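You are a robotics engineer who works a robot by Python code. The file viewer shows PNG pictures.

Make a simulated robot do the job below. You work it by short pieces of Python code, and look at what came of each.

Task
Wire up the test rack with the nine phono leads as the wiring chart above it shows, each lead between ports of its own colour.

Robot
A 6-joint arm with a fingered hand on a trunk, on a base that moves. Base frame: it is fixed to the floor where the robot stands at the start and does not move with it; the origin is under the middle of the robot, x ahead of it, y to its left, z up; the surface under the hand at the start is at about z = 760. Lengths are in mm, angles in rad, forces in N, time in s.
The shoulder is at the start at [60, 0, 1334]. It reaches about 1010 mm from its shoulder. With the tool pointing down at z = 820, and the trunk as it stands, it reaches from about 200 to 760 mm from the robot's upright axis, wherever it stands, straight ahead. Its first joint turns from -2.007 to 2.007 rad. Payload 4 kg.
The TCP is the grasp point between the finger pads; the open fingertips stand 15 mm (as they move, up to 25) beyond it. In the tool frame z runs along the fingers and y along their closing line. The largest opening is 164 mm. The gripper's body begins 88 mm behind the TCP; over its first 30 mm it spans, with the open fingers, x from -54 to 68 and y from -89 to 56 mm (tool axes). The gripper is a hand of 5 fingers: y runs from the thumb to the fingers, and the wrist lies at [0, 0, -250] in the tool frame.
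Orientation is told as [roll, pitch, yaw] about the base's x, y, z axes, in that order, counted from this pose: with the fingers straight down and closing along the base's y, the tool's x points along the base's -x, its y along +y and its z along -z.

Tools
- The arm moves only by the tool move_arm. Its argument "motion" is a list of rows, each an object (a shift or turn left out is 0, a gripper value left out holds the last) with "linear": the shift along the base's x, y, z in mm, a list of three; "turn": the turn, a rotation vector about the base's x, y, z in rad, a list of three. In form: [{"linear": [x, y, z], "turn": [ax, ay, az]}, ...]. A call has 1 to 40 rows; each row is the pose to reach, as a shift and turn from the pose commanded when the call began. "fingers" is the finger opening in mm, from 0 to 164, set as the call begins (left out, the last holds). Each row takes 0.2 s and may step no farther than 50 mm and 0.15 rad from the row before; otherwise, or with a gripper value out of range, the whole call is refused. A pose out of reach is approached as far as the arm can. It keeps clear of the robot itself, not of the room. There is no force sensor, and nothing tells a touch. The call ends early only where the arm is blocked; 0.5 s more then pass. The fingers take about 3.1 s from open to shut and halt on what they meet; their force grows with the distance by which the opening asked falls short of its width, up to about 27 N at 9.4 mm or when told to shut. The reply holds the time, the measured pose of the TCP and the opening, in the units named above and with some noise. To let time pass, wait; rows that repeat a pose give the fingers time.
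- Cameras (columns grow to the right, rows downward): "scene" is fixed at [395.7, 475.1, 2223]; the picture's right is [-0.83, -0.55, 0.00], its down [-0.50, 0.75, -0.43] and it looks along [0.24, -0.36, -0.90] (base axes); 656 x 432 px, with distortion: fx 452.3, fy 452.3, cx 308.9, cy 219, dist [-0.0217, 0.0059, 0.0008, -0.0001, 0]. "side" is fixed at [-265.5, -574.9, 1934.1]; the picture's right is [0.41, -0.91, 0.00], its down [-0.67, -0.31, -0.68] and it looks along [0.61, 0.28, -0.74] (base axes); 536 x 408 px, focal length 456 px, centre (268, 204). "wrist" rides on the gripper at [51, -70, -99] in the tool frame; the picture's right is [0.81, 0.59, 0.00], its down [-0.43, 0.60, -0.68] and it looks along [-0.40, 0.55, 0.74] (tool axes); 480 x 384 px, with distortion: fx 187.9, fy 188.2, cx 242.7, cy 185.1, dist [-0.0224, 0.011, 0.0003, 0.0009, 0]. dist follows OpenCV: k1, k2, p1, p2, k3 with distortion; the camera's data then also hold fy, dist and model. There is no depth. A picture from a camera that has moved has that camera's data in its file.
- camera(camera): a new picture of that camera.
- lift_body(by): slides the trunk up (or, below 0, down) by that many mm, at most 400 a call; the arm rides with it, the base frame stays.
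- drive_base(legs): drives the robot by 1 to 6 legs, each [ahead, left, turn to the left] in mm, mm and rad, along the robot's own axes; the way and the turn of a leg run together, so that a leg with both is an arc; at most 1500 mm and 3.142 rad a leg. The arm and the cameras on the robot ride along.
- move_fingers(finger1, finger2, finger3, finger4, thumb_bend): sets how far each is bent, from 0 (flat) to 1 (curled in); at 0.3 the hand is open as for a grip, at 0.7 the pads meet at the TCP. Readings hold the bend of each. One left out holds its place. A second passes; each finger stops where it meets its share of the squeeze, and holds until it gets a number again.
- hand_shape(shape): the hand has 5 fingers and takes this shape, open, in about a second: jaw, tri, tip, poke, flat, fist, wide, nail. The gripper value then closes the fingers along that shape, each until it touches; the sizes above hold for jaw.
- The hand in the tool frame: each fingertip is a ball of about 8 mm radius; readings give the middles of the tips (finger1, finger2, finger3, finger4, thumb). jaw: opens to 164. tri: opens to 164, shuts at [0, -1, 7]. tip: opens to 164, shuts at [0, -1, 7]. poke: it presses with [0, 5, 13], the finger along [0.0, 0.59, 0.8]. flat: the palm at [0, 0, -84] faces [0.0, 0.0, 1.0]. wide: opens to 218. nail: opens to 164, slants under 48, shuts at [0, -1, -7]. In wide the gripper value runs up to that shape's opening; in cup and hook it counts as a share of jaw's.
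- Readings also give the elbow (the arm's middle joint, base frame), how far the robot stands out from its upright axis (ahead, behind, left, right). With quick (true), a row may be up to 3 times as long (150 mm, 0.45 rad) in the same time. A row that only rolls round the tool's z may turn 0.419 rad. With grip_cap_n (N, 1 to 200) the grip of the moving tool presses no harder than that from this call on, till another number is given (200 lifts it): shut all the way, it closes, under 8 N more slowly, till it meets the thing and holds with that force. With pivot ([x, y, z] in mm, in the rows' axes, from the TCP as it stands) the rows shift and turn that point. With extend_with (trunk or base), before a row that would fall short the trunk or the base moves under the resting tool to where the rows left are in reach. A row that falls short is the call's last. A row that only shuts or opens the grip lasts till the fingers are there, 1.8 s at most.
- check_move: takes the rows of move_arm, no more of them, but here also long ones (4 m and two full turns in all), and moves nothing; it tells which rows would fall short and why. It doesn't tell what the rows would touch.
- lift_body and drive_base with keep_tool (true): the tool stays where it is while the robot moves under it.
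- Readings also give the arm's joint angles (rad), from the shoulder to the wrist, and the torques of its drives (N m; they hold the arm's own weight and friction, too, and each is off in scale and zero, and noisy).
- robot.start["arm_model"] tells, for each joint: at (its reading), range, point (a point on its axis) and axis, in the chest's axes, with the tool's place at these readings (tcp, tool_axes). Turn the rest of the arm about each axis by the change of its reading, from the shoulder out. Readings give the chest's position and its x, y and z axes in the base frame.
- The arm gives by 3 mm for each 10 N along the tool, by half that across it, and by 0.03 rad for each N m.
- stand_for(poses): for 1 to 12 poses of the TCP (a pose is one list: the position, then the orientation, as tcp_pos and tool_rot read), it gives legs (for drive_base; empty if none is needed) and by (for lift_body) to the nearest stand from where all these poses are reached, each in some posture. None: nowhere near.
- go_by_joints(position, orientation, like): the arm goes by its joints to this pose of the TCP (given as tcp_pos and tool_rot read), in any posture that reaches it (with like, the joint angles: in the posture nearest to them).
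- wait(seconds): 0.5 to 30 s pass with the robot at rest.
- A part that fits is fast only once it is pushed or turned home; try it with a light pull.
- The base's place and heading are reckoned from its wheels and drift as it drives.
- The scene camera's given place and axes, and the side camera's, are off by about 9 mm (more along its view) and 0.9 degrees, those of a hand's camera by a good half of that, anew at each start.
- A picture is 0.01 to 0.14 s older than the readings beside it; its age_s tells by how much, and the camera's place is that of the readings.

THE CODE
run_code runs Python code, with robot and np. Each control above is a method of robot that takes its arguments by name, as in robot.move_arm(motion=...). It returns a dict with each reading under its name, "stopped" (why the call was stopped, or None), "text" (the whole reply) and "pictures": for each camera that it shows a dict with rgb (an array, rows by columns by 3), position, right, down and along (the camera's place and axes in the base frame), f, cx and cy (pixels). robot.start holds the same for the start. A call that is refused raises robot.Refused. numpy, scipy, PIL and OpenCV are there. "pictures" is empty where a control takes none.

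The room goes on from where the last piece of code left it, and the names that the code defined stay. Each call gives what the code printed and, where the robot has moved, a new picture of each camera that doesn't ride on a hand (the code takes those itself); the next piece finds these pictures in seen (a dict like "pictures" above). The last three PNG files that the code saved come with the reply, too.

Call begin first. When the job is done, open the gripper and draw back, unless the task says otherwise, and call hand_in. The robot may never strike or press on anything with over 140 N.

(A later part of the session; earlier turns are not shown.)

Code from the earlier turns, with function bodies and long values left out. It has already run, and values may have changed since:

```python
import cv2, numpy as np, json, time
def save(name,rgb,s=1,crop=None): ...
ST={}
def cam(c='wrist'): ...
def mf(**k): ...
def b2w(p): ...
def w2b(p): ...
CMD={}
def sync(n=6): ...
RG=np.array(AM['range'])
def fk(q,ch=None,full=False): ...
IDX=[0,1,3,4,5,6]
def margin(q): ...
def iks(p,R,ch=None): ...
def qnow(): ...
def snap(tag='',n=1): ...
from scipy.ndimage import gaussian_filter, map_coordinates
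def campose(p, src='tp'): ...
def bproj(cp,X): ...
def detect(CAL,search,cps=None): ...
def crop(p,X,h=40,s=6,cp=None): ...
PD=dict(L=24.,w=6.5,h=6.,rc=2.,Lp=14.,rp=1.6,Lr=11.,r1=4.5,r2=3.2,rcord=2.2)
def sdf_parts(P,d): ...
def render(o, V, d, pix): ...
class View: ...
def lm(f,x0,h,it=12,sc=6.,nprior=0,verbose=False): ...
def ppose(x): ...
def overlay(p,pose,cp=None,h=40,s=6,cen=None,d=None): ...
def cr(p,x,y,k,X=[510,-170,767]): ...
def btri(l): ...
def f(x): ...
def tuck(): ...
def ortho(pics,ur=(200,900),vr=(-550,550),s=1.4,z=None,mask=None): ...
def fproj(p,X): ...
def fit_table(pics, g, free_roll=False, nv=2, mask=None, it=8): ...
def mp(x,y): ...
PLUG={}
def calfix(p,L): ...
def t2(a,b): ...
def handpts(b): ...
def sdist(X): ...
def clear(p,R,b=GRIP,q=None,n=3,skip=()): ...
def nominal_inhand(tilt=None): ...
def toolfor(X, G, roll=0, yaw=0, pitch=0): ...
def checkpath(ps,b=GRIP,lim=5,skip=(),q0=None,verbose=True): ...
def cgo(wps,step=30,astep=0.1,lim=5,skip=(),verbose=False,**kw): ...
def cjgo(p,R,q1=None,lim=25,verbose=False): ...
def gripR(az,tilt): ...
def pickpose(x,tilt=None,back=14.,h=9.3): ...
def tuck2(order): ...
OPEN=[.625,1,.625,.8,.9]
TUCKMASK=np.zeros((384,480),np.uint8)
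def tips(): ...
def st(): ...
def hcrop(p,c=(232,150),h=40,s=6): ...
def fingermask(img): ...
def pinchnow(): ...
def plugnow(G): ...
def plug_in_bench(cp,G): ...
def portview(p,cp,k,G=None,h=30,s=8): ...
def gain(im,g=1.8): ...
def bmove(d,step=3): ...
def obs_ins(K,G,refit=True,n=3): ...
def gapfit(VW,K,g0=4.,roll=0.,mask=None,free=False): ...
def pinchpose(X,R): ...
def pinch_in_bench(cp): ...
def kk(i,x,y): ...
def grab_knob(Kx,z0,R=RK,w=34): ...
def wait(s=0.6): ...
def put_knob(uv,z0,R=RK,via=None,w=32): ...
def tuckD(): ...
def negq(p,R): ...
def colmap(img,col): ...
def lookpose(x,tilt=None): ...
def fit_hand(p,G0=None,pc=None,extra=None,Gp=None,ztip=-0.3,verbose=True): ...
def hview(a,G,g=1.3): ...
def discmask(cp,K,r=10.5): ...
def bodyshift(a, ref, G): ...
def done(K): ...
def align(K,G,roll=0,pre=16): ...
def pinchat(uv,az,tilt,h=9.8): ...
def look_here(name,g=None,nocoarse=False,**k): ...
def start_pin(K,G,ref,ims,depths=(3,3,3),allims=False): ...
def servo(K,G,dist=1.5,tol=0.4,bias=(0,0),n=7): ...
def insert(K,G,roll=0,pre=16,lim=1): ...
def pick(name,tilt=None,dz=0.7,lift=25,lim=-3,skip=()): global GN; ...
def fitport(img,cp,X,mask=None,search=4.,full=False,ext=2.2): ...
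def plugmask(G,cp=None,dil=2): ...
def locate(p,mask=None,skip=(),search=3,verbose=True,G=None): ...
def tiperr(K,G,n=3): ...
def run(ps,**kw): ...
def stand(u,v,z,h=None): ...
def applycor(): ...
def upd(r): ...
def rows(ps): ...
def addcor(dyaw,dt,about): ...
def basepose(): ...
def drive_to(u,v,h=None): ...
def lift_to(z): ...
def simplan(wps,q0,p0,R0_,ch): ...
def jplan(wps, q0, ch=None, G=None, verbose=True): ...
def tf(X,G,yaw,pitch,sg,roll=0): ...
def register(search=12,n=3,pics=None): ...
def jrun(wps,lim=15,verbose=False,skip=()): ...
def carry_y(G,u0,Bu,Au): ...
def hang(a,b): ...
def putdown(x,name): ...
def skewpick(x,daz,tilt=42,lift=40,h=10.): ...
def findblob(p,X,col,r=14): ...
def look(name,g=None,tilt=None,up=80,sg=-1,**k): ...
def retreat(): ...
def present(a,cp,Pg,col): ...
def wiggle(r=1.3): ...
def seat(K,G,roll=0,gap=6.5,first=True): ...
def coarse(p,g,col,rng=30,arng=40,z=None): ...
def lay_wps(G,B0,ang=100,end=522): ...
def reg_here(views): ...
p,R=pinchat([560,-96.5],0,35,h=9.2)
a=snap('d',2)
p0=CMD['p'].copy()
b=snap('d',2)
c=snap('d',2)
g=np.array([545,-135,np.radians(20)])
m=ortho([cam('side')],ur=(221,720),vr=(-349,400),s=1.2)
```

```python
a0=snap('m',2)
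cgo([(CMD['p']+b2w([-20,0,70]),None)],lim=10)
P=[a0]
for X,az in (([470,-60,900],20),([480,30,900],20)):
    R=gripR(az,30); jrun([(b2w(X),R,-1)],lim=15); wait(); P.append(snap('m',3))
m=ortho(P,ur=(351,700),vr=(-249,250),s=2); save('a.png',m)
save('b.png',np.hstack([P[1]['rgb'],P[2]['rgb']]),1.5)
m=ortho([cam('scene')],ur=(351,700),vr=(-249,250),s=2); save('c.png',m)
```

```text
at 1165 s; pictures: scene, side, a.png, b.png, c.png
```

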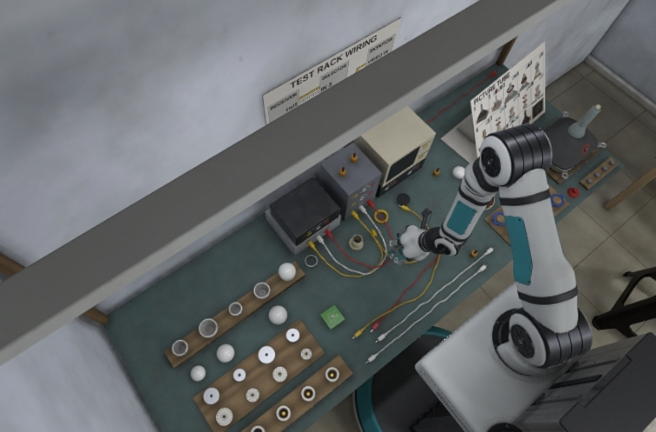

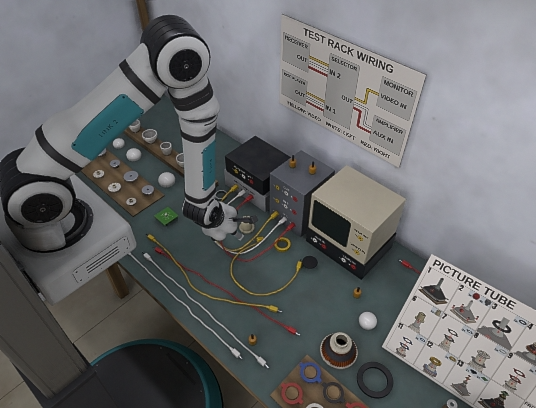

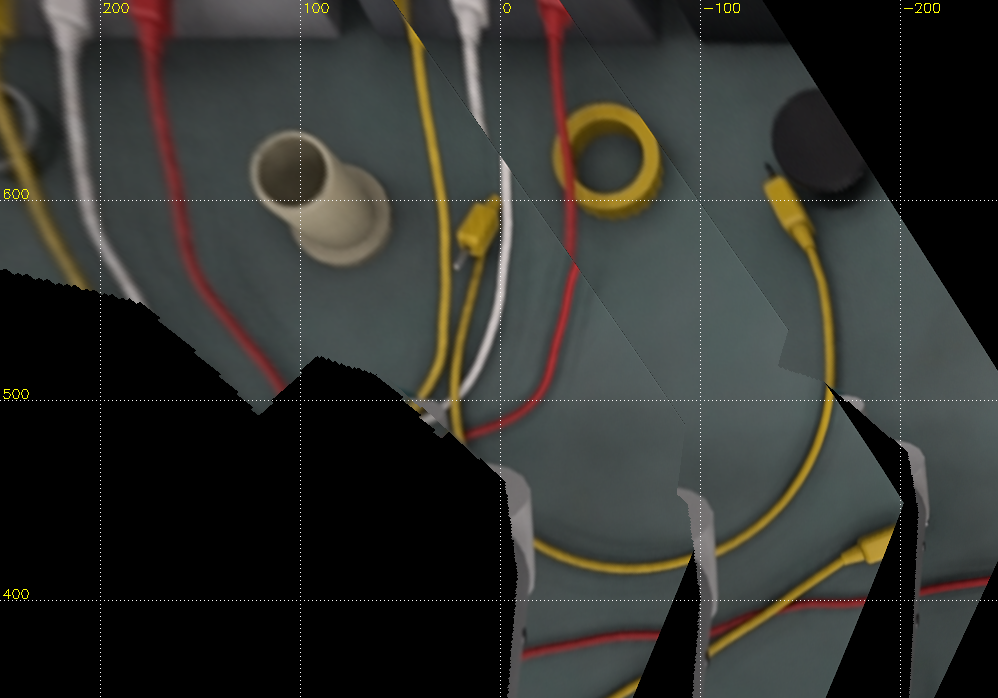

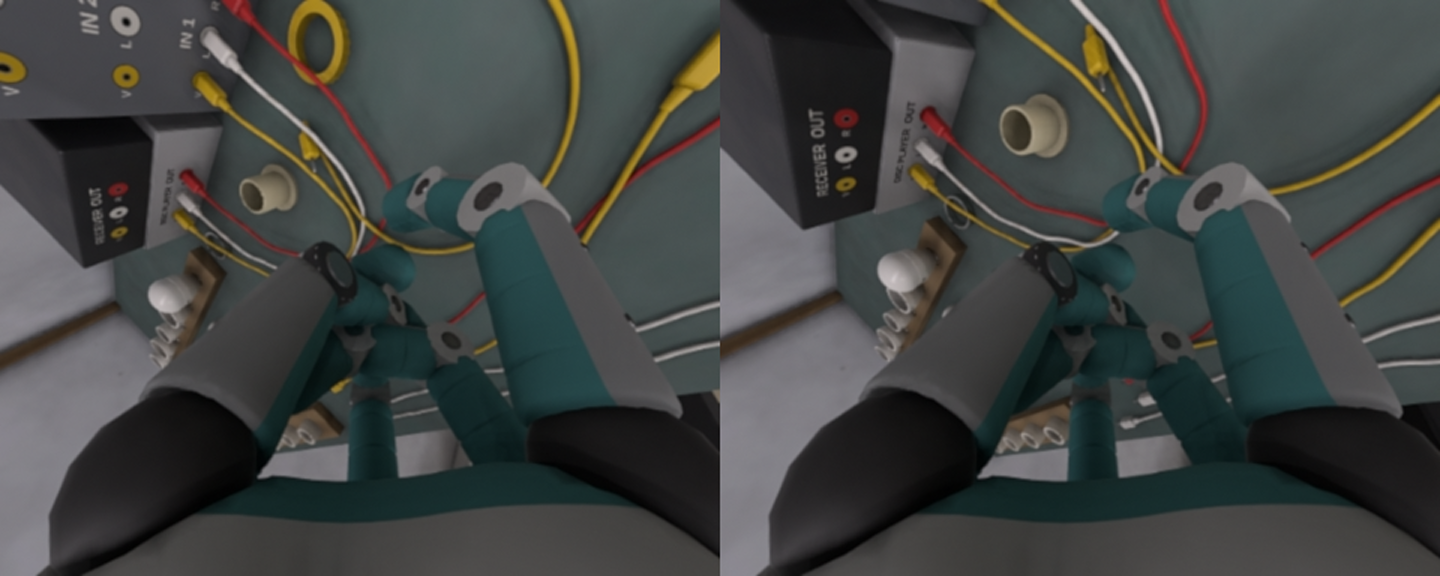

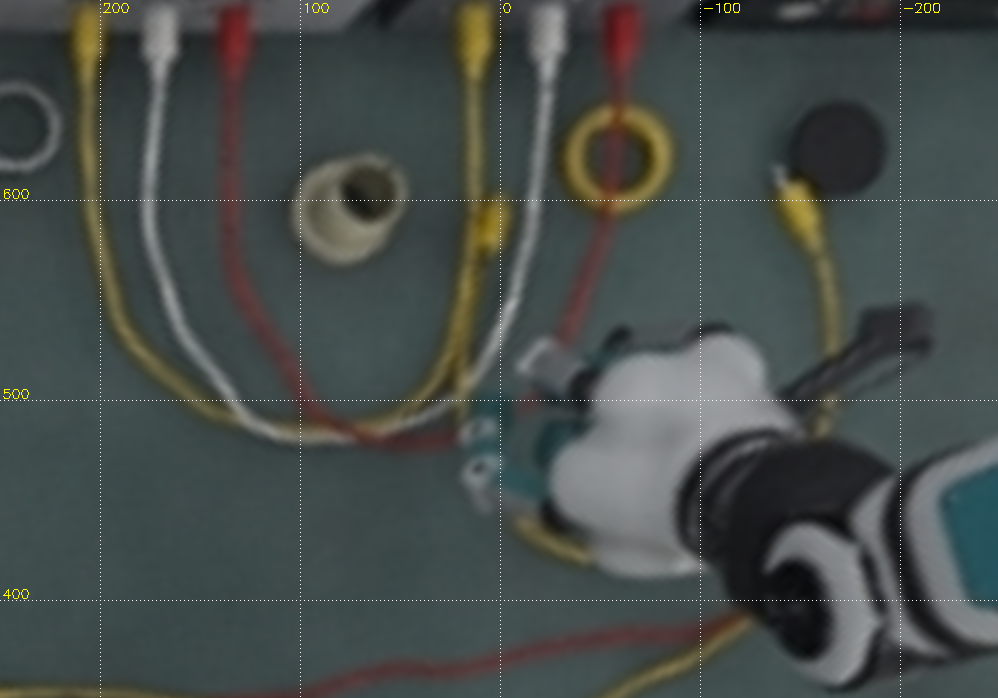

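```python
p,R=pinchat([452,5],37,35,h=9.2)
e=np.array([np.cos(.65),np.sin(.65),0])
jrun([(p+b2w(-60*e)+[0,0,100],R,-1)],lim=15); cgo([(p+b2w(-60*e)+[0,0,45],R)],lim=10); wait(); a=snap('c',4)
m=ortho([a],ur=(401,620),vr=(-99,100),s=4,z=764); save('a.png',m); save('b.png',a['rgb'],2)
def trace(a,X0,ang,col,ss=(-20,-10,0,10,20),w=14,z=763.5):
    cp=campose(a); m=colmap(a['rgb'],col).astype(np.float32)*(1-TUCKMASK); e=np.array([np.cos(ang),np.sin(ang)]);l=np.array([-e[1],e[0]]); out=[]
    for s in ss:
        t=np.arange(-w,w+.1,.25); XY=np.array(X0)+s*e+t[:,None]*l; uv=bproj(cp,np.c_[XY,np.full(len(t),z)]); I=map_coordinates(m,[uv[:,1],uv[:,0]],order=1); I=gaussian_filter(I,4); i=I.argmax(); k=(np.abs(t-t[i])<4)&(I>I[i]*.5)
        out.append([*(XY[k].T@I[k]/I[k].sum()),I[i]])
    return np.array(out)
print(trace(a,[452,5],.65,'y'))
```

```text
[[435.999  -6.999   0.993]
 [442.69    0.723   0.994]
 [450.18    7.395   0.995]
 [458.517  12.951   0.996]
 [467.485  17.678   0.996]]
at 1168 s; pictures: scene, side, a.png, b.png
```

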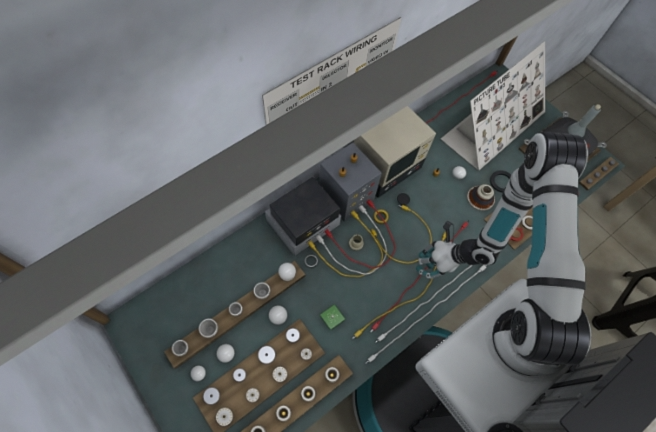

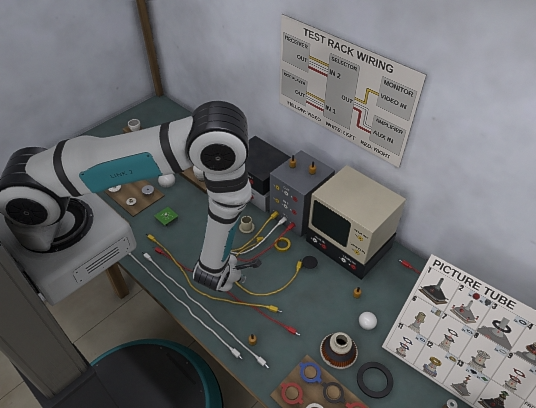

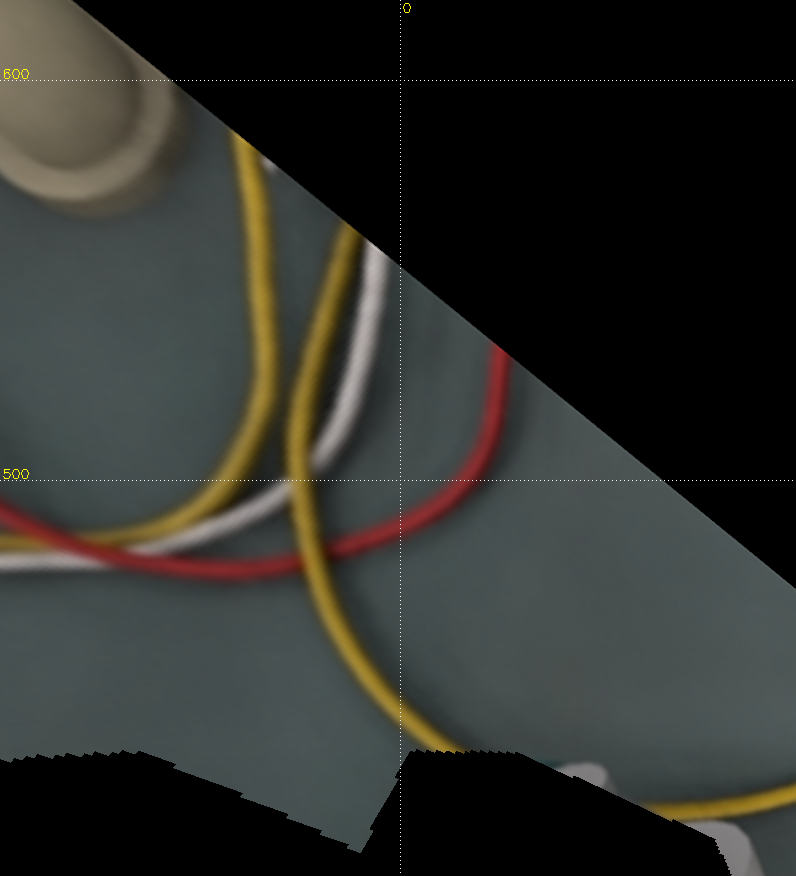

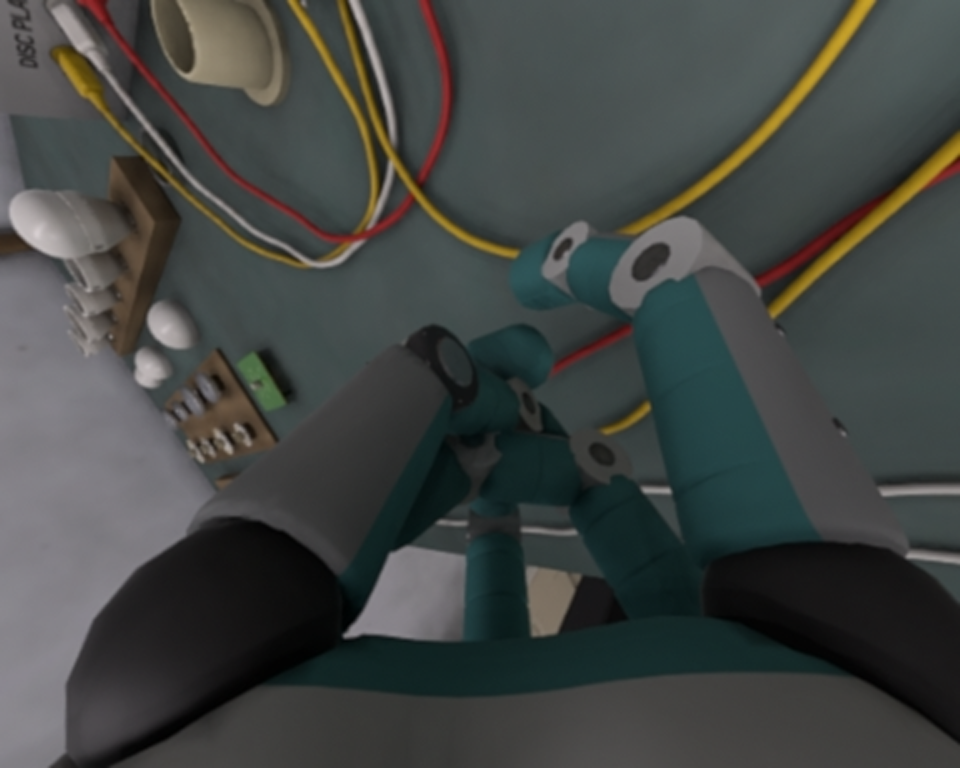

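```python
bmove([0,-45,0],step=15); wait(); a2=snap('c',4); bmove([0,90,0],step=15); wait(); a3=snap('c',4)
for z in (763.5,766,768.5,771):
    print(z,[ (lambda T_:((T_[:,:2]-[462,15])@[-np.sin(.5),np.cos(.5)]).round(1).tolist())(trace(b,[462,15],.5,'y',ss=(-20,-10,0,10),w=12,z=z)) for b in (a2,a,a3)])
save('a.png',np.hstack([a2['rgb'],a3['rgb']]),1.5)
```

```text
763.5 [[-1.5, -0.0, 0.1, -1.2], [-2.2, -0.5, 0.0, -0.8], [-4.2, -2.5, -1.9, -2.6]]
766 [[-3.2, -2.0, -2.1, -3.5], [-3.4, -1.8, -1.4, -2.6], [-4.7, -3.0, -2.6, -3.5]]
768.5 [[-4.9, -4.0, -4.2, -6.0], [-4.4, -3.1, -2.9, -4.3], [-5.2, -3.7, -3.4, -4.5]]
771 [[-6.8, -6.0, -6.4, -8.4], [-5.7, -4.5, -4.5, -6.0], [-5.8, -4.4, -4.3, -5.5]]
at 1173 s; pictures: scene, side, a.png
```

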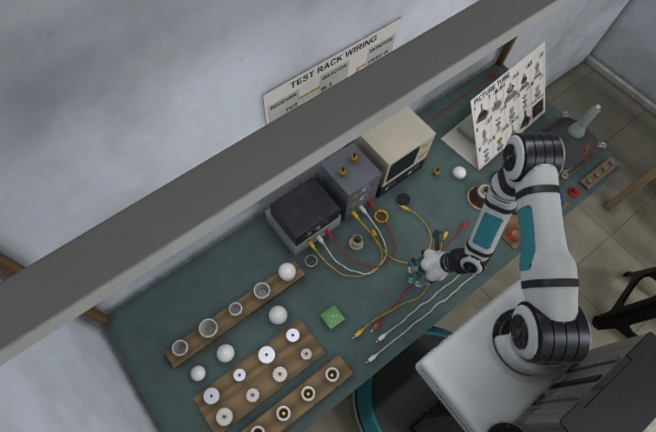

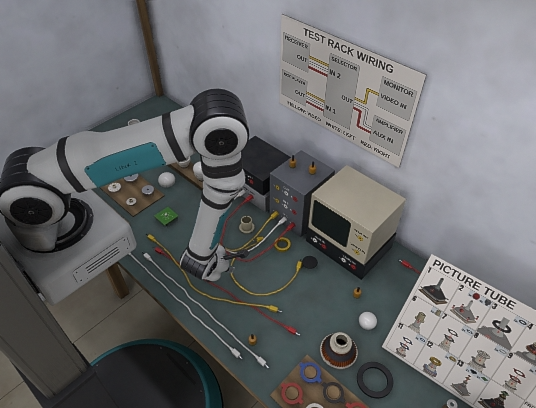

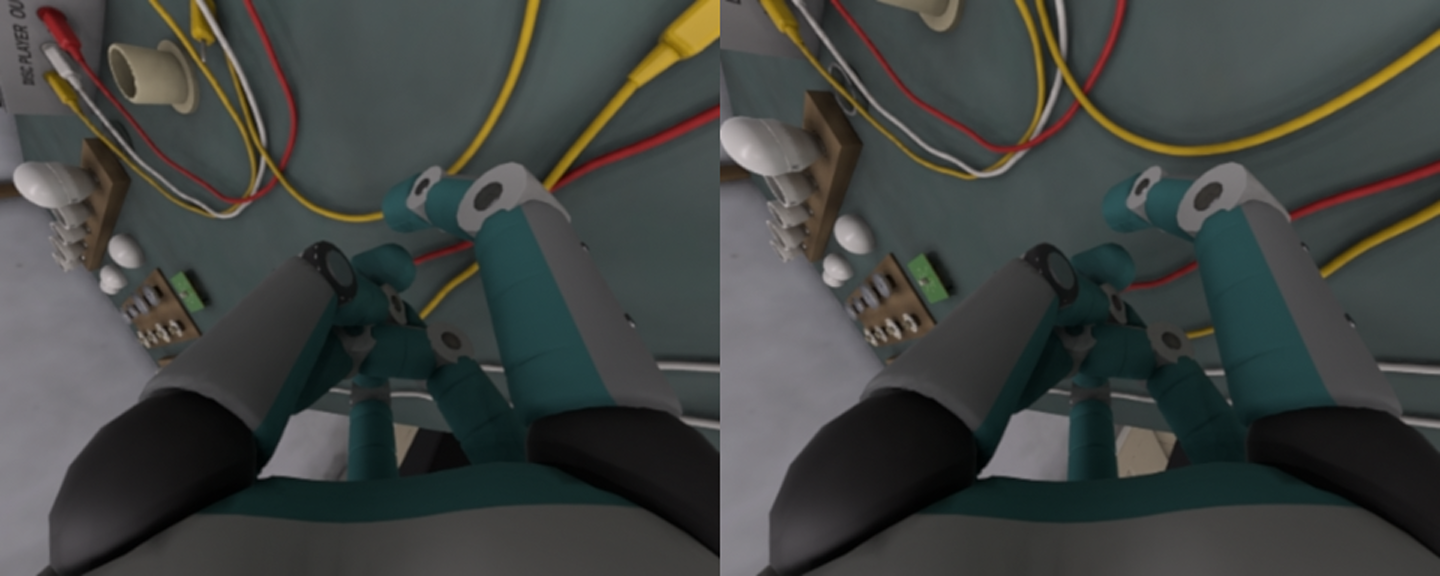

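```python
c=np.array([462,15])-3.3*np.array([-np.sin(.5),np.cos(.5)])
p,R=pinchat(c,28,35,h=9.4); p=p+b2w([.5,.7,0]); print(clear(p,R,OPEN))
cgo([(p+[0,0,30],R)],lim=5); mf(finger1=.645,finger3=.645); cgo([(p,R)],step=7,lim=-3); wait(); print(tips().round(1).tolist())
mf(finger1=.675,finger3=.675); print(tips().round(1).tolist()); bmove([0,0,-1.0]); wait(); print(tips().round(1).tolist()); a=snap('c',2)
mf(finger1=.72,finger3=.72); st(); b=snap('c',2)
bmove([0,0,35],step=8); wait(); st(); c_=snap('c',2)
save('a.png',np.hstack([hcrop(x,s=5) for x in (a,b,c_)])); save('b.png',c_['rgb'],2)
```

```text
[(0.1, 'table', 17), (113.1, 'sleeve2', 61), (114.8, 'sleeve', 65)]
[[471.1, -2.3, 770.1], [453.1, 30.5, 771.6]]
[[469.7, 3.1, 771.0], [456.7, 26.7, 771.8]]
[[470.4, 3.8, 770.3], [457.5, 27.4, 771.1]]
bend [0.7, 1.0, 0.71, 0.82, 0.98] f1,f3 [7.8, -4.2, 6.4] [-5.6, 5.3, 5.8] err [0.5 2.4 1. ] [2. 5. 5.]
bend [0.7, 1.0, 0.71, 0.82, 0.97] f1,f3 [7.8, -4.2, 6.4] [-5.6, 5.3, 5.8] err [0.  0.4 0.4] [2. 5. 5.]
at 1182 s; pictures: scene, side, a.png, b.png
```

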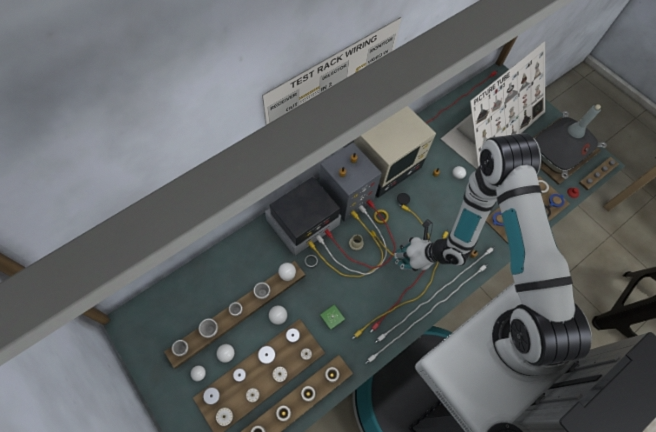

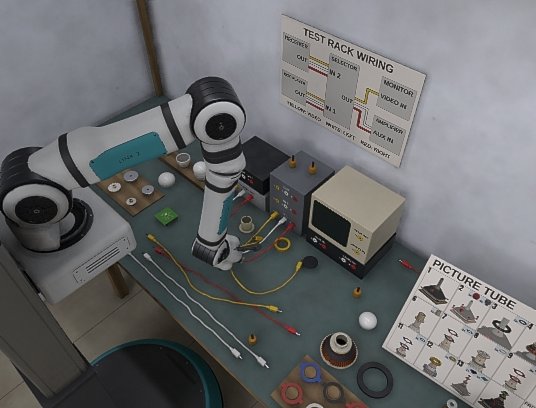

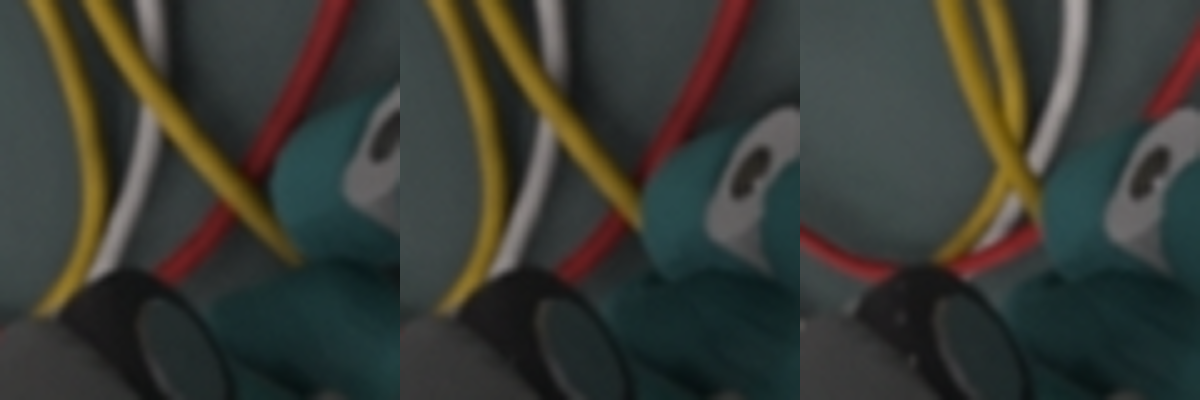

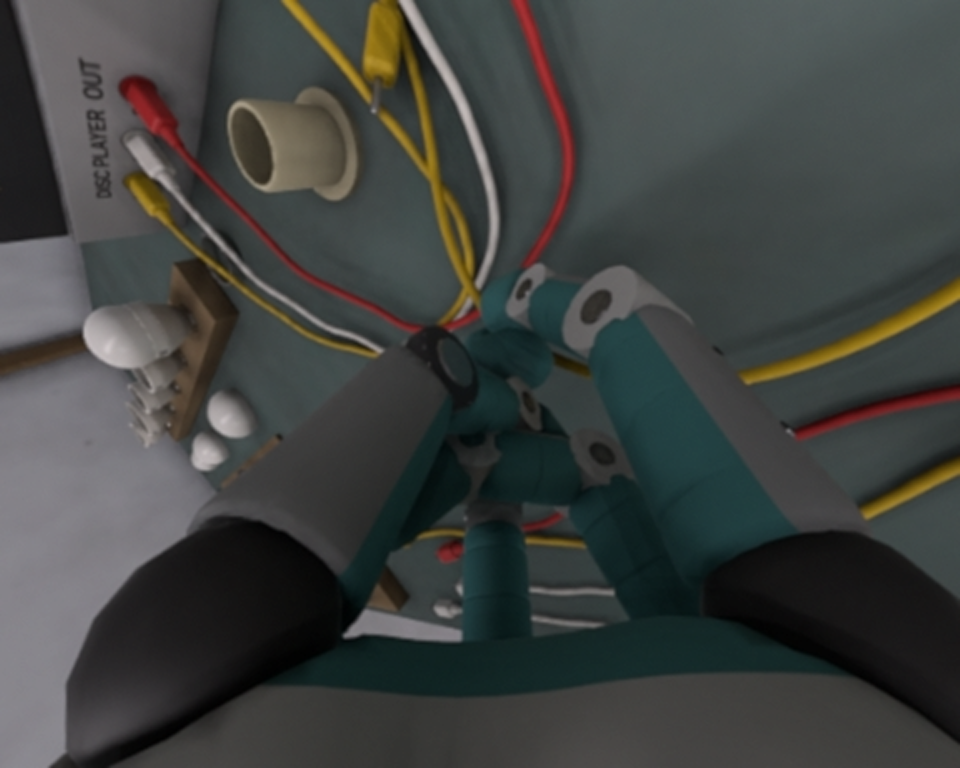

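```python
bmove([10,0,35],step=8); wait(); st(); d_=snap('c',2)
save('b.png',np.hstack([c_['rgb'],d_['rgb']]),1.5); s=cam('side'); save('a.png',s['rgb'],5,(190,190,330,330))
```

```text
bend [0.7, 1.0, 0.71, 0.82, 0.98] f1,f3 [7.8, -4.2, 6.4] [-5.6, 5.3, 5.8] err [1.  0.9 0.7] [2. 5. 5.]
at 1184 s; pictures: scene, side, b.png, a.png
```

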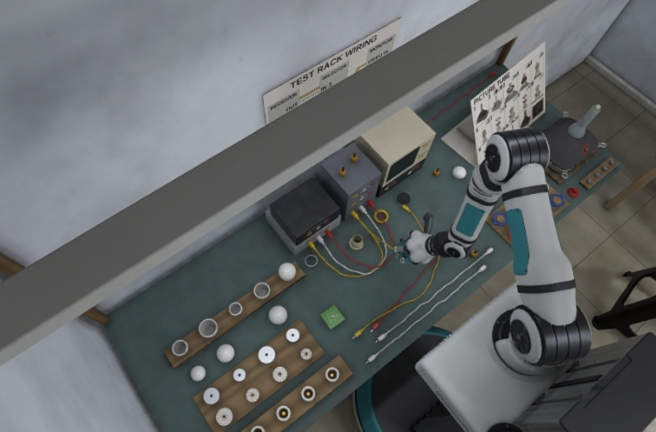

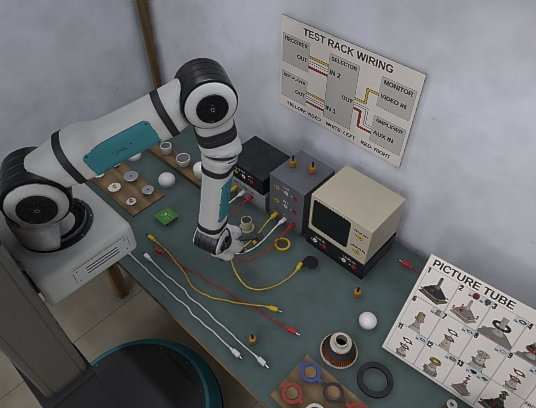

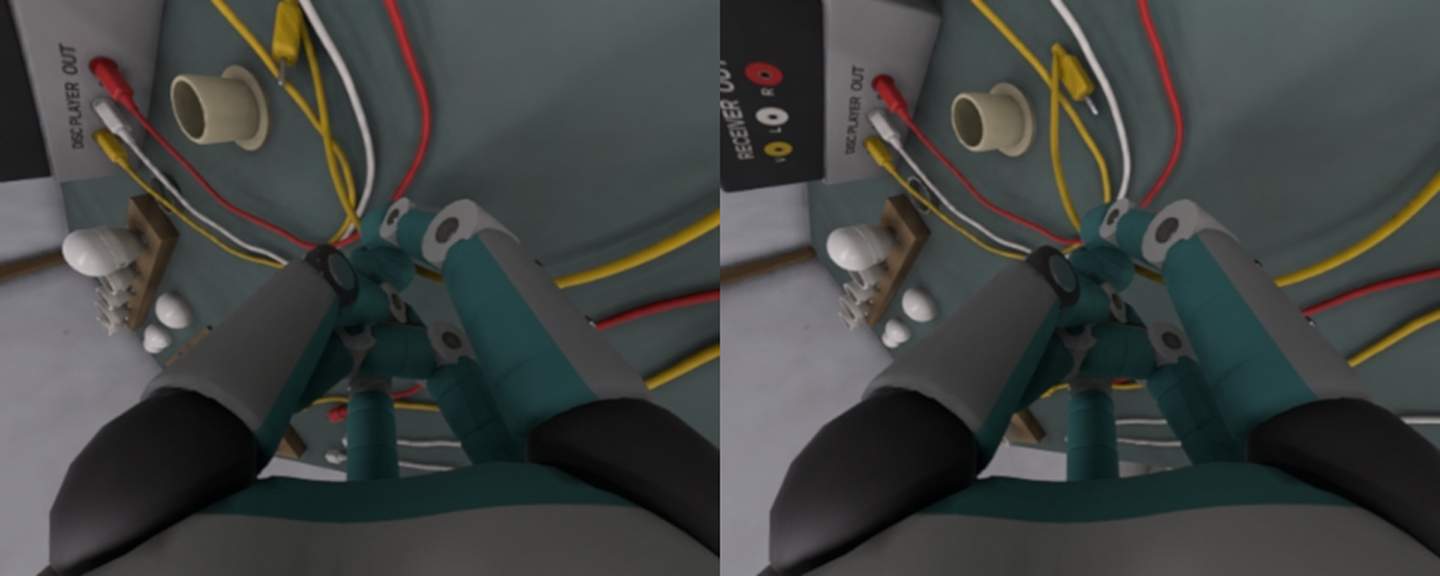

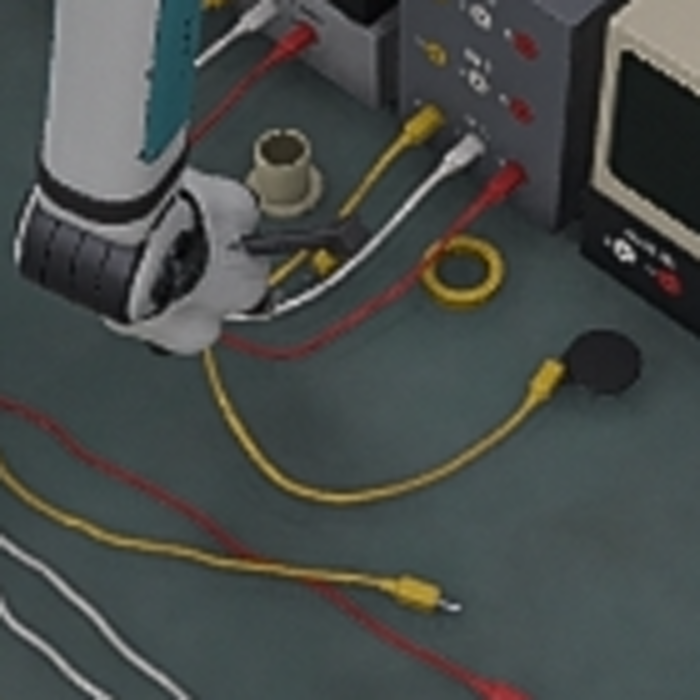

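```python
cgo([(CMD['p']+b2w([25,0,60]),None)],step=12); wait(); e_=snap('c',2)
cgo([(CMD['p']+b2w([10,0,60]),None)],step=12); wait(1); f_=snap('c',2); st(); print(w2b(CMD['p']))
save('b.png',np.hstack([e_['rgb'],f_['rgb']]),1.5); s=cam('side'); save('a.png',s['rgb'],5,(190,170,330,330)); s=cam('scene'); save('c.png',s['rgb'],5,(320,180,460,300))
```

```text
bend [0.7, 1.0, 0.71, 0.82, 0.98] f1,f3 [7.8, -4.2, 6.4] [-5.6, 5.3, 5.8] err [ 0.1  3.  -0.8] [1. 5. 5.]
[508.938  12.707 967.925]
at 1189 s; pictures: scene, side, b.png, a.png, c.png
```

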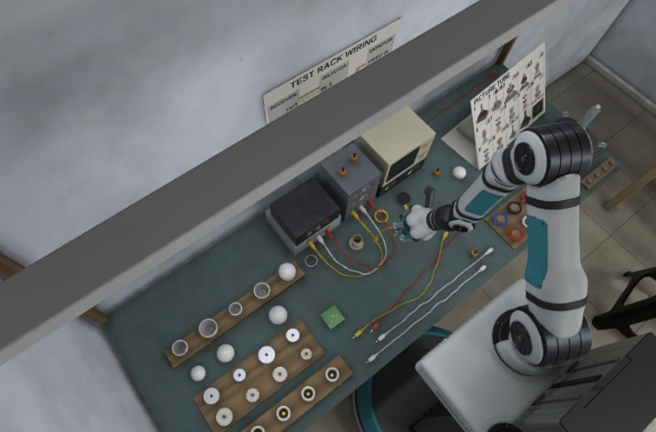

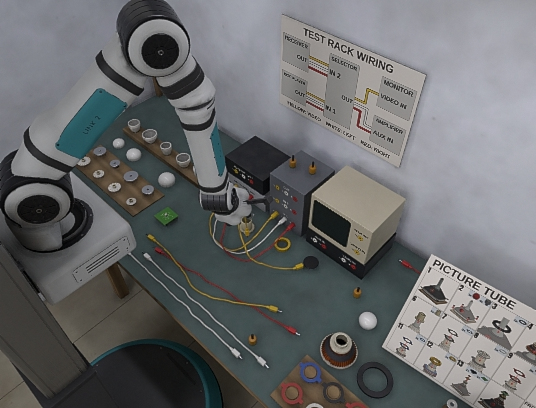

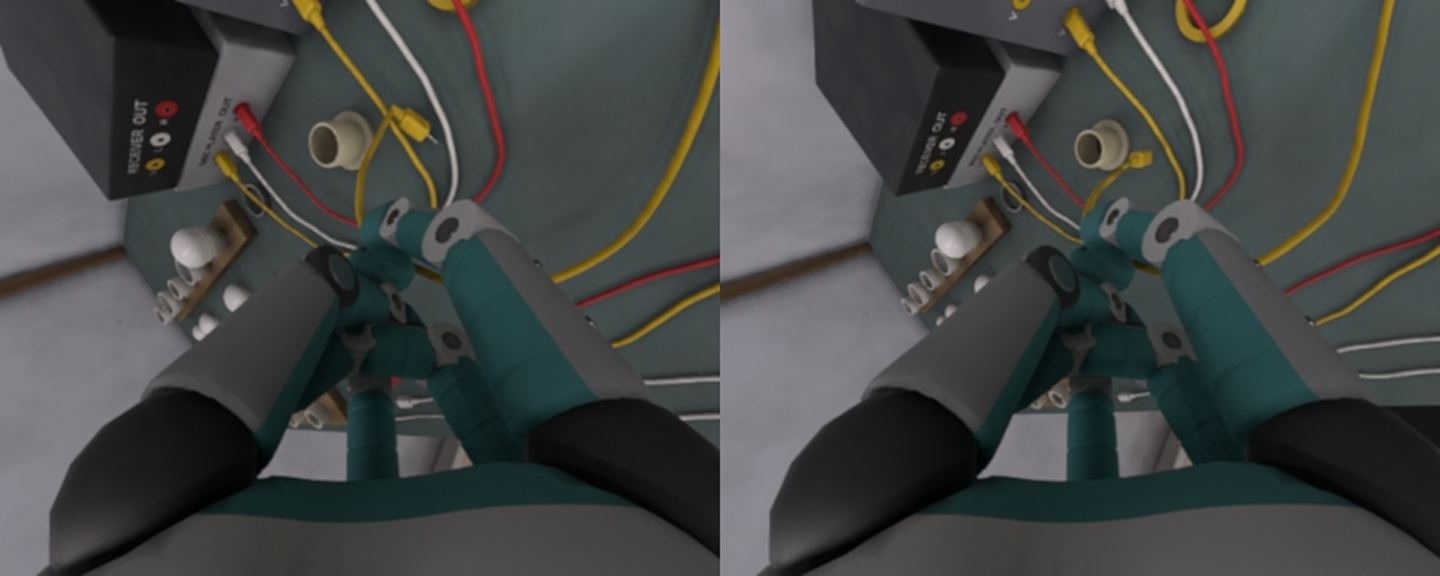

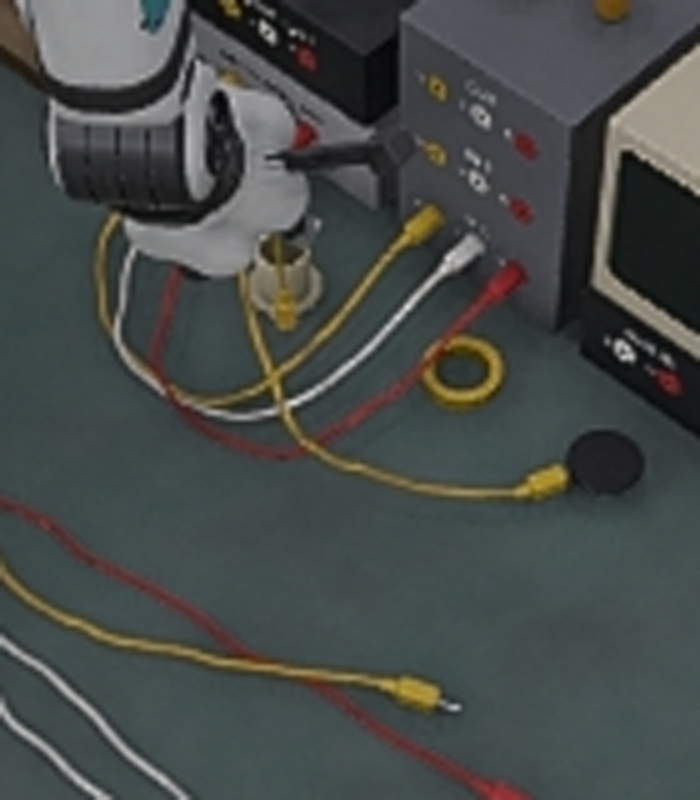

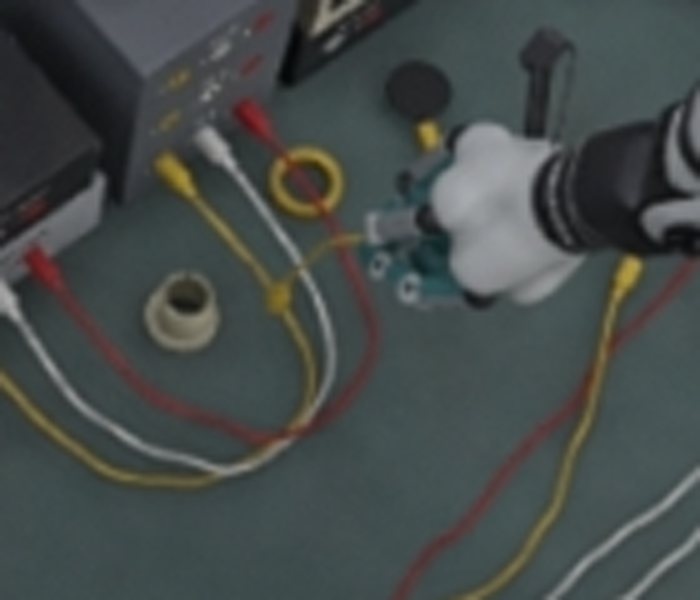

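```python
print(hang((376,239.6),(247,232)))
print(qnow().round(2),RG if np.size(RG)<30 else '')
for X,az,t in [((400,-60,1060),28,35),((400,-100,1060),0,35),((400,-100,1060),0,15),((380,-120,1040),0,15),((350,-130,1020),0,15),((420,-130,1090),0,15),((440,-140,1110),-20,15),((400,150,930),90,35)]:
    R=gripR(az,t); print(X,az,t,[(q[IDX].round(2).tolist(),round(margin(q),2)) for q in iks(b2w(X),R)])
```

```text
(array([551.,  33., 815.]), np.float64(0.2))
[ 0.42  0.72  0.    2.33 -1.03 -0.56 -2.37] [[-1.955  1.955]
 [-0.314  2.705]
 [ 0.     0.   ]
 [ 0.035  2.566]
 [-2.862  2.862]
 [-1.414  1.414]
 [-3.002  3.002]]
(400, -60, 1060) 28 35 [([0.81, 0.36, 2.55, 1.5, 0.59, 1.03], np.float64(0.01)), ([0.81, 0.36, 2.55, -1.64, -0.59, -2.11], np.float64(0.01))]
(400, -100, 1060) 0 35 [([0.79, 0.32, 2.64, -1.02, -0.5, -2.24], np.float64(-0.08)), ([0.79, 0.32, 2.64, 2.12, 0.5, 0.9], np.float64(-0.08))]
(400, -100, 1060) 0 15 [([0.61, 0.27, 2.49, 0.75, 0.22, 2.43], np.float64(0.08)), ([0.61, 0.27, 2.49, -2.39, -0.22, -0.71], np.float64(0.08))]
(380, -120, 1040) 0 15 [([0.7, 0.33, 2.49, 0.99, 0.2, 2.11], np.float64(0.07)), ([0.7, 0.33, 2.49, -2.16, -0.2, -1.04], np.float64(0.07))]
(350, -130, 1020) 0 15 [([0.79, 0.38, 2.52, 1.32, 0.19, 1.67], np.float64(0.04)), ([0.79, 0.38, 2.52, -1.82, -0.19, -1.47], np.float64(0.04))]
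(420, -130, 1090) 0 15 [([0.65, 0.24, 2.39, 0.5, 0.33, 2.65], np.float64(0.17)), ([0.65, 0.24, 2.39, -2.64, -0.33, -0.49], np.float64(0.17))]
(440, -140, 1110) -20 15 [([0.58, 0.21, 2.36, 0.2, 0.32, -2.93], np.float64(0.07)), ([0.58, 0.21, 2.36, -2.95, -0.32, 0.21], np.float64(-0.08))]
(400, 150, 930) 90 35 [([0.23, 0.84, 2.29, 1.32, 0.61, 0.65], np.float64(0.28)), ([0.23, 0.84, 2.29, -1.82, -0.61, -2.49], np.float64(0.28))]
at 1189 s; pictures: none, as the robot has not moved
```

```python
jrun([(b2w([440,-40,965]),gripR(28,35),-1),(b2w([395,-90,945]),gripR(25,25),-1)],lim=15); wait()
print(qnow().round(2)); z0=ST['chest position'][2]; lift_to(z0+110); print(ST['chest position'],w2b(CMD['p']))
s=cam('side'); save('a.png',s['rgb'],4,(170,170,350,350)); s=cam('scene'); save('c.png',s['rgb'],4,(320,170,490,320))
```

```text
[ 0.76  0.71  0.    2.4  -1.28 -0.42 -2.43]
[np.float64(44.13531140985017), np.float64(73.21048234642483), np.float64(1443.1503358856867)] [ 394.197  -90.181 1053.85 ]
at 1194 s; pictures: scene, side, a.png, c.png
```

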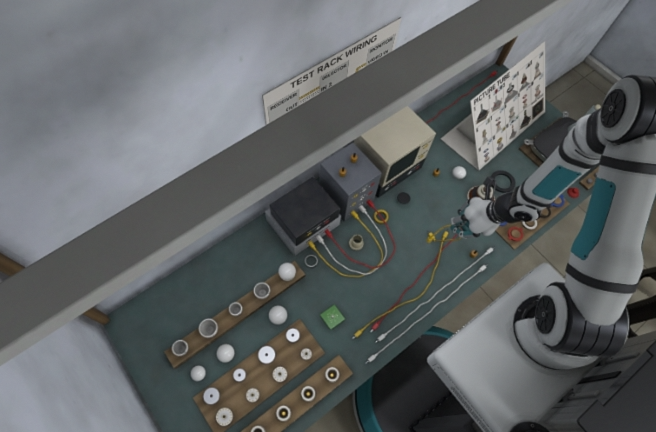

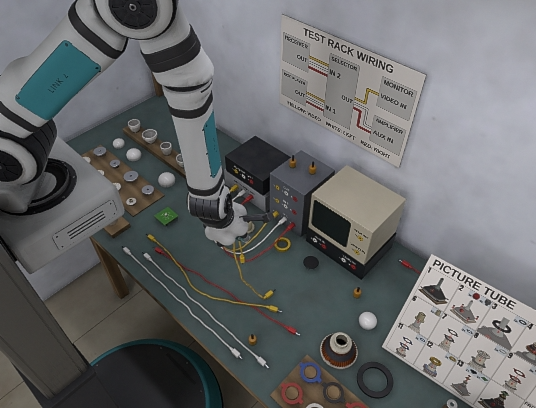

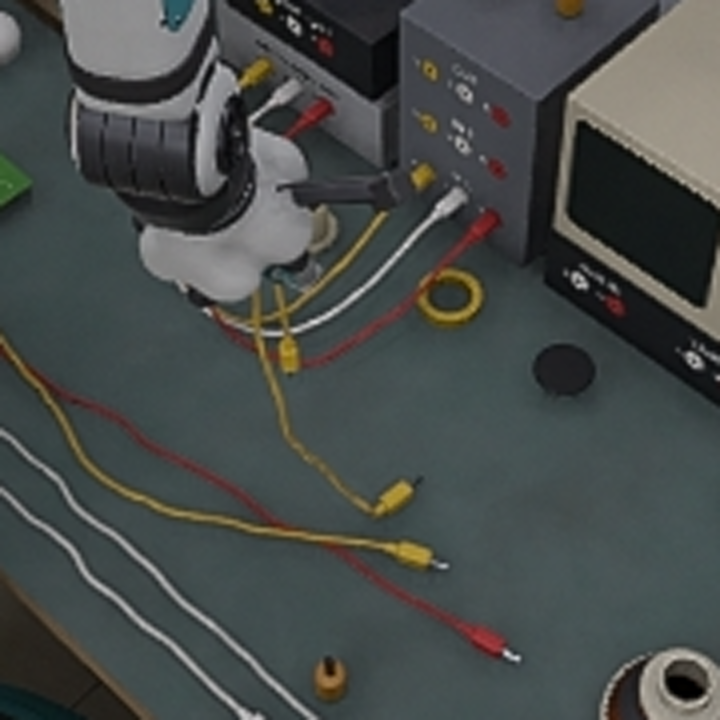

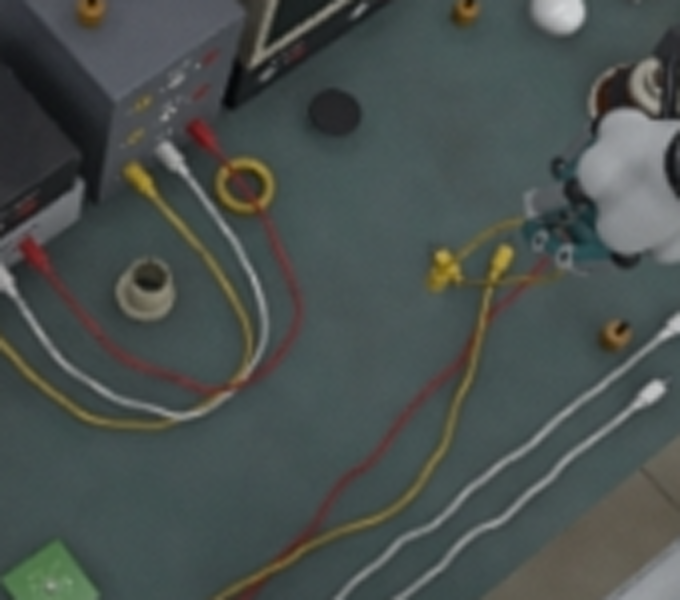

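```python
jrun([(b2w([405,10,1010]),gripR(45,30),-1)],lim=15)
r=upd(robot.lift_body(by=-70)); wait(.5); sync(1); print(w2b(CMD['p']))
jrun([(b2w([410,90,950]),gripR(75,38),-1),(b2w([410,140,935]),gripR(93,42),-1)],lim=15); wait(1)
s=cam('side'); save('a.png',s['rgb'],4,(130,160,330,330)); s=cam('scene'); save('c.png',s['rgb'],4,(300,190,470,350)); save('b.png',cam()['rgb'],1.5)
```

```text
Traceback (most recent call last):
  File "code103", line 1, in <module>
    jrun([(b2w([405,10,1010]),gripR(45,30),-1)],lim=15)
    ~~~~^^^^^^^^^^^^^^^^^^^^^^^^^^^^^^^^^^^^^^^^^^^^^^^
  File "code70", line 4, in jrun
    if w[0]<lim or m<0.04: raise RuntimeError('jrun %s %s'%(w,m))
                           ^^^^^^^^^^^^^^^^^^^^^^^^^^^^^^^^^^^^^^
RuntimeError: jrun (-5.7, 'beam', 126) 0.17441351622567813
at 1194 s; pictures: none, as the robot has not moved
```

```python
q=qnow(); print(clear(CMD['p'],CMD['R'],ST['bend'],q,3), w2b(fk(q,None,True)[2][3]))
ps,Q=jplan([(b2w([405,-20,1010]),gripR(40,30),-1)],q); print([clear(p,R,ST['bend'],q_,1)[0] for (p,R),q_ in zip(ps,Q)])
```

```text
[(22.9, 'beam', 126), (271.6, 'knob3', 17), (281.5, 'table', 17)] [ 263.072  -97.602 1685.813]
   [ 405.  -20. 1010.] [ 0.66  0.9   2.35 -1.2  -0.55 -2.71] m 0.22 elbow [ 313. -103. 1633.]
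[(11.8, 'beam', 126), (4.5, 'beam', 126), (2.4, 'beam', 126), (3.5, 'beam', 126)]
at 1194 s; pictures: none, as the robot has not moved
```

```python
lift_to(1383); print(w2b(CMD['p']))
jrun([(b2w([405,10,985]),gripR(45,30),-1)],lim=15)
lift_to(1353)
jrun([(b2w([410,90,945]),gripR(75,38),-1),(b2w([410,140,935]),gripR(93,42),-1)],lim=15); wait(1)
s=cam('side'); save('a.png',s['rgb'],4,(130,160,330,330)); s=cam('scene'); save('c.png',s['rgb'],4,(300,190,470,350)); save('b.png',cam()['rgb'],1.5)
```

```text
[395.715 -89.993 995.85 ]
at 1203 s; pictures: scene, side, a.png, c.png, b.png
```

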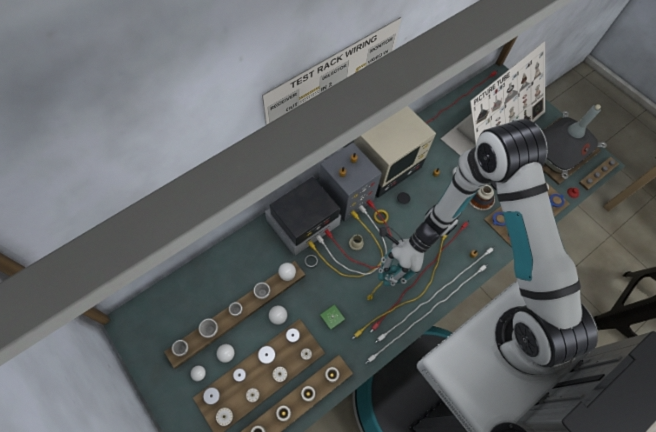

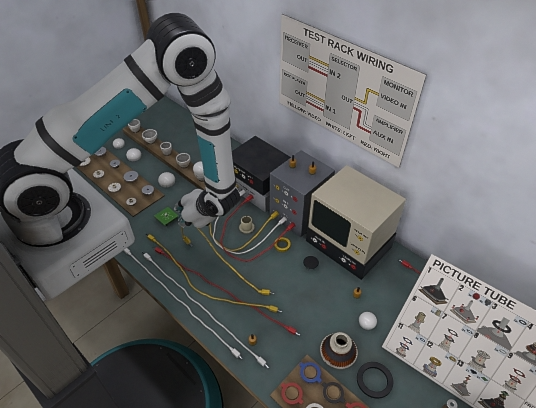

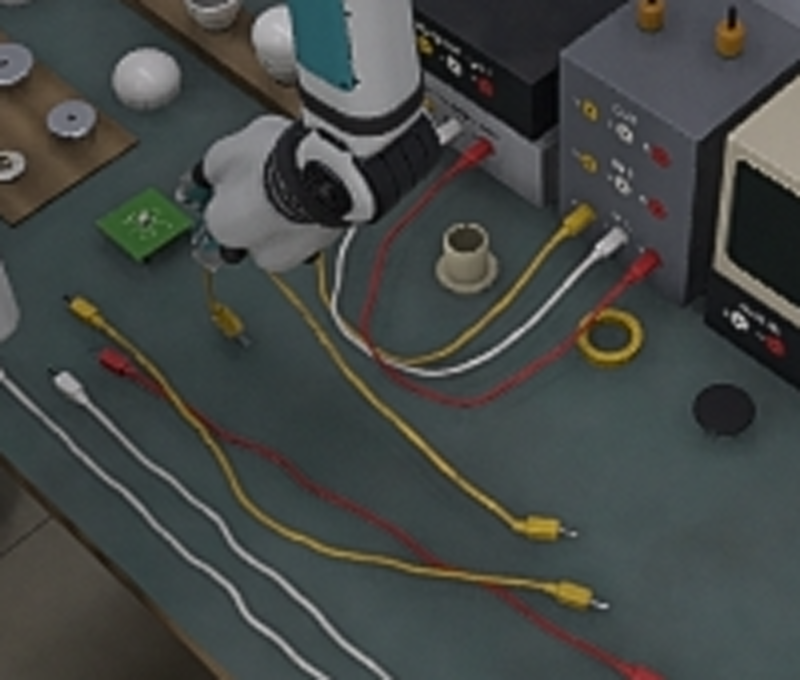

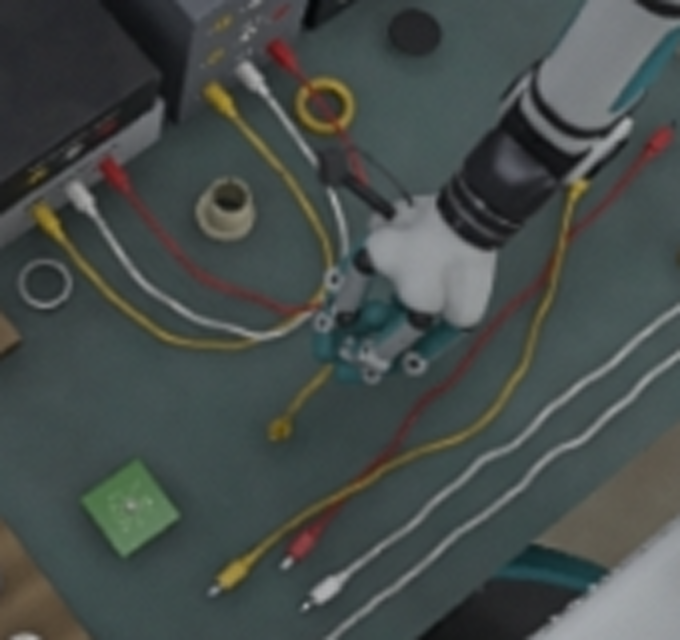

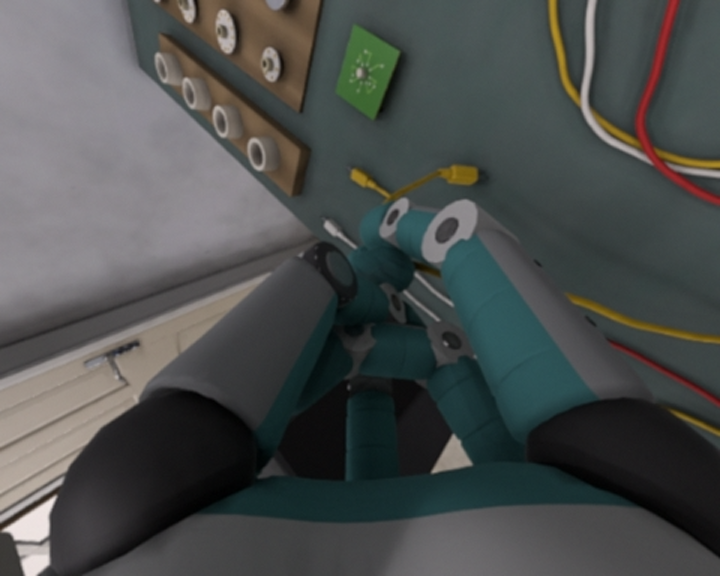

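```python
cgo([(b2w([410,138,922]),None),(b2w([410,118,908]),None),(b2w([410,98,885]),None)],step=8,lim=10); wait(); a=cam()
cgo([(b2w([410,80,840]),None),(b2w([412,72,800]),None),(b2w([412,70,786]),None)],step=10,lim=3); wait(); b=cam()
s=cam('side'); save('a.png',s['rgb'],4,(130,160,330,330)); s=cam('scene'); save('c.png',s['rgb'],4,(300,190,470,350)); save('b.png',np.hstack([a['rgb'],b['rgb']]),1.5)
```

```text
at 1210 s; pictures: scene, side, a.png, c.png, b.png
```

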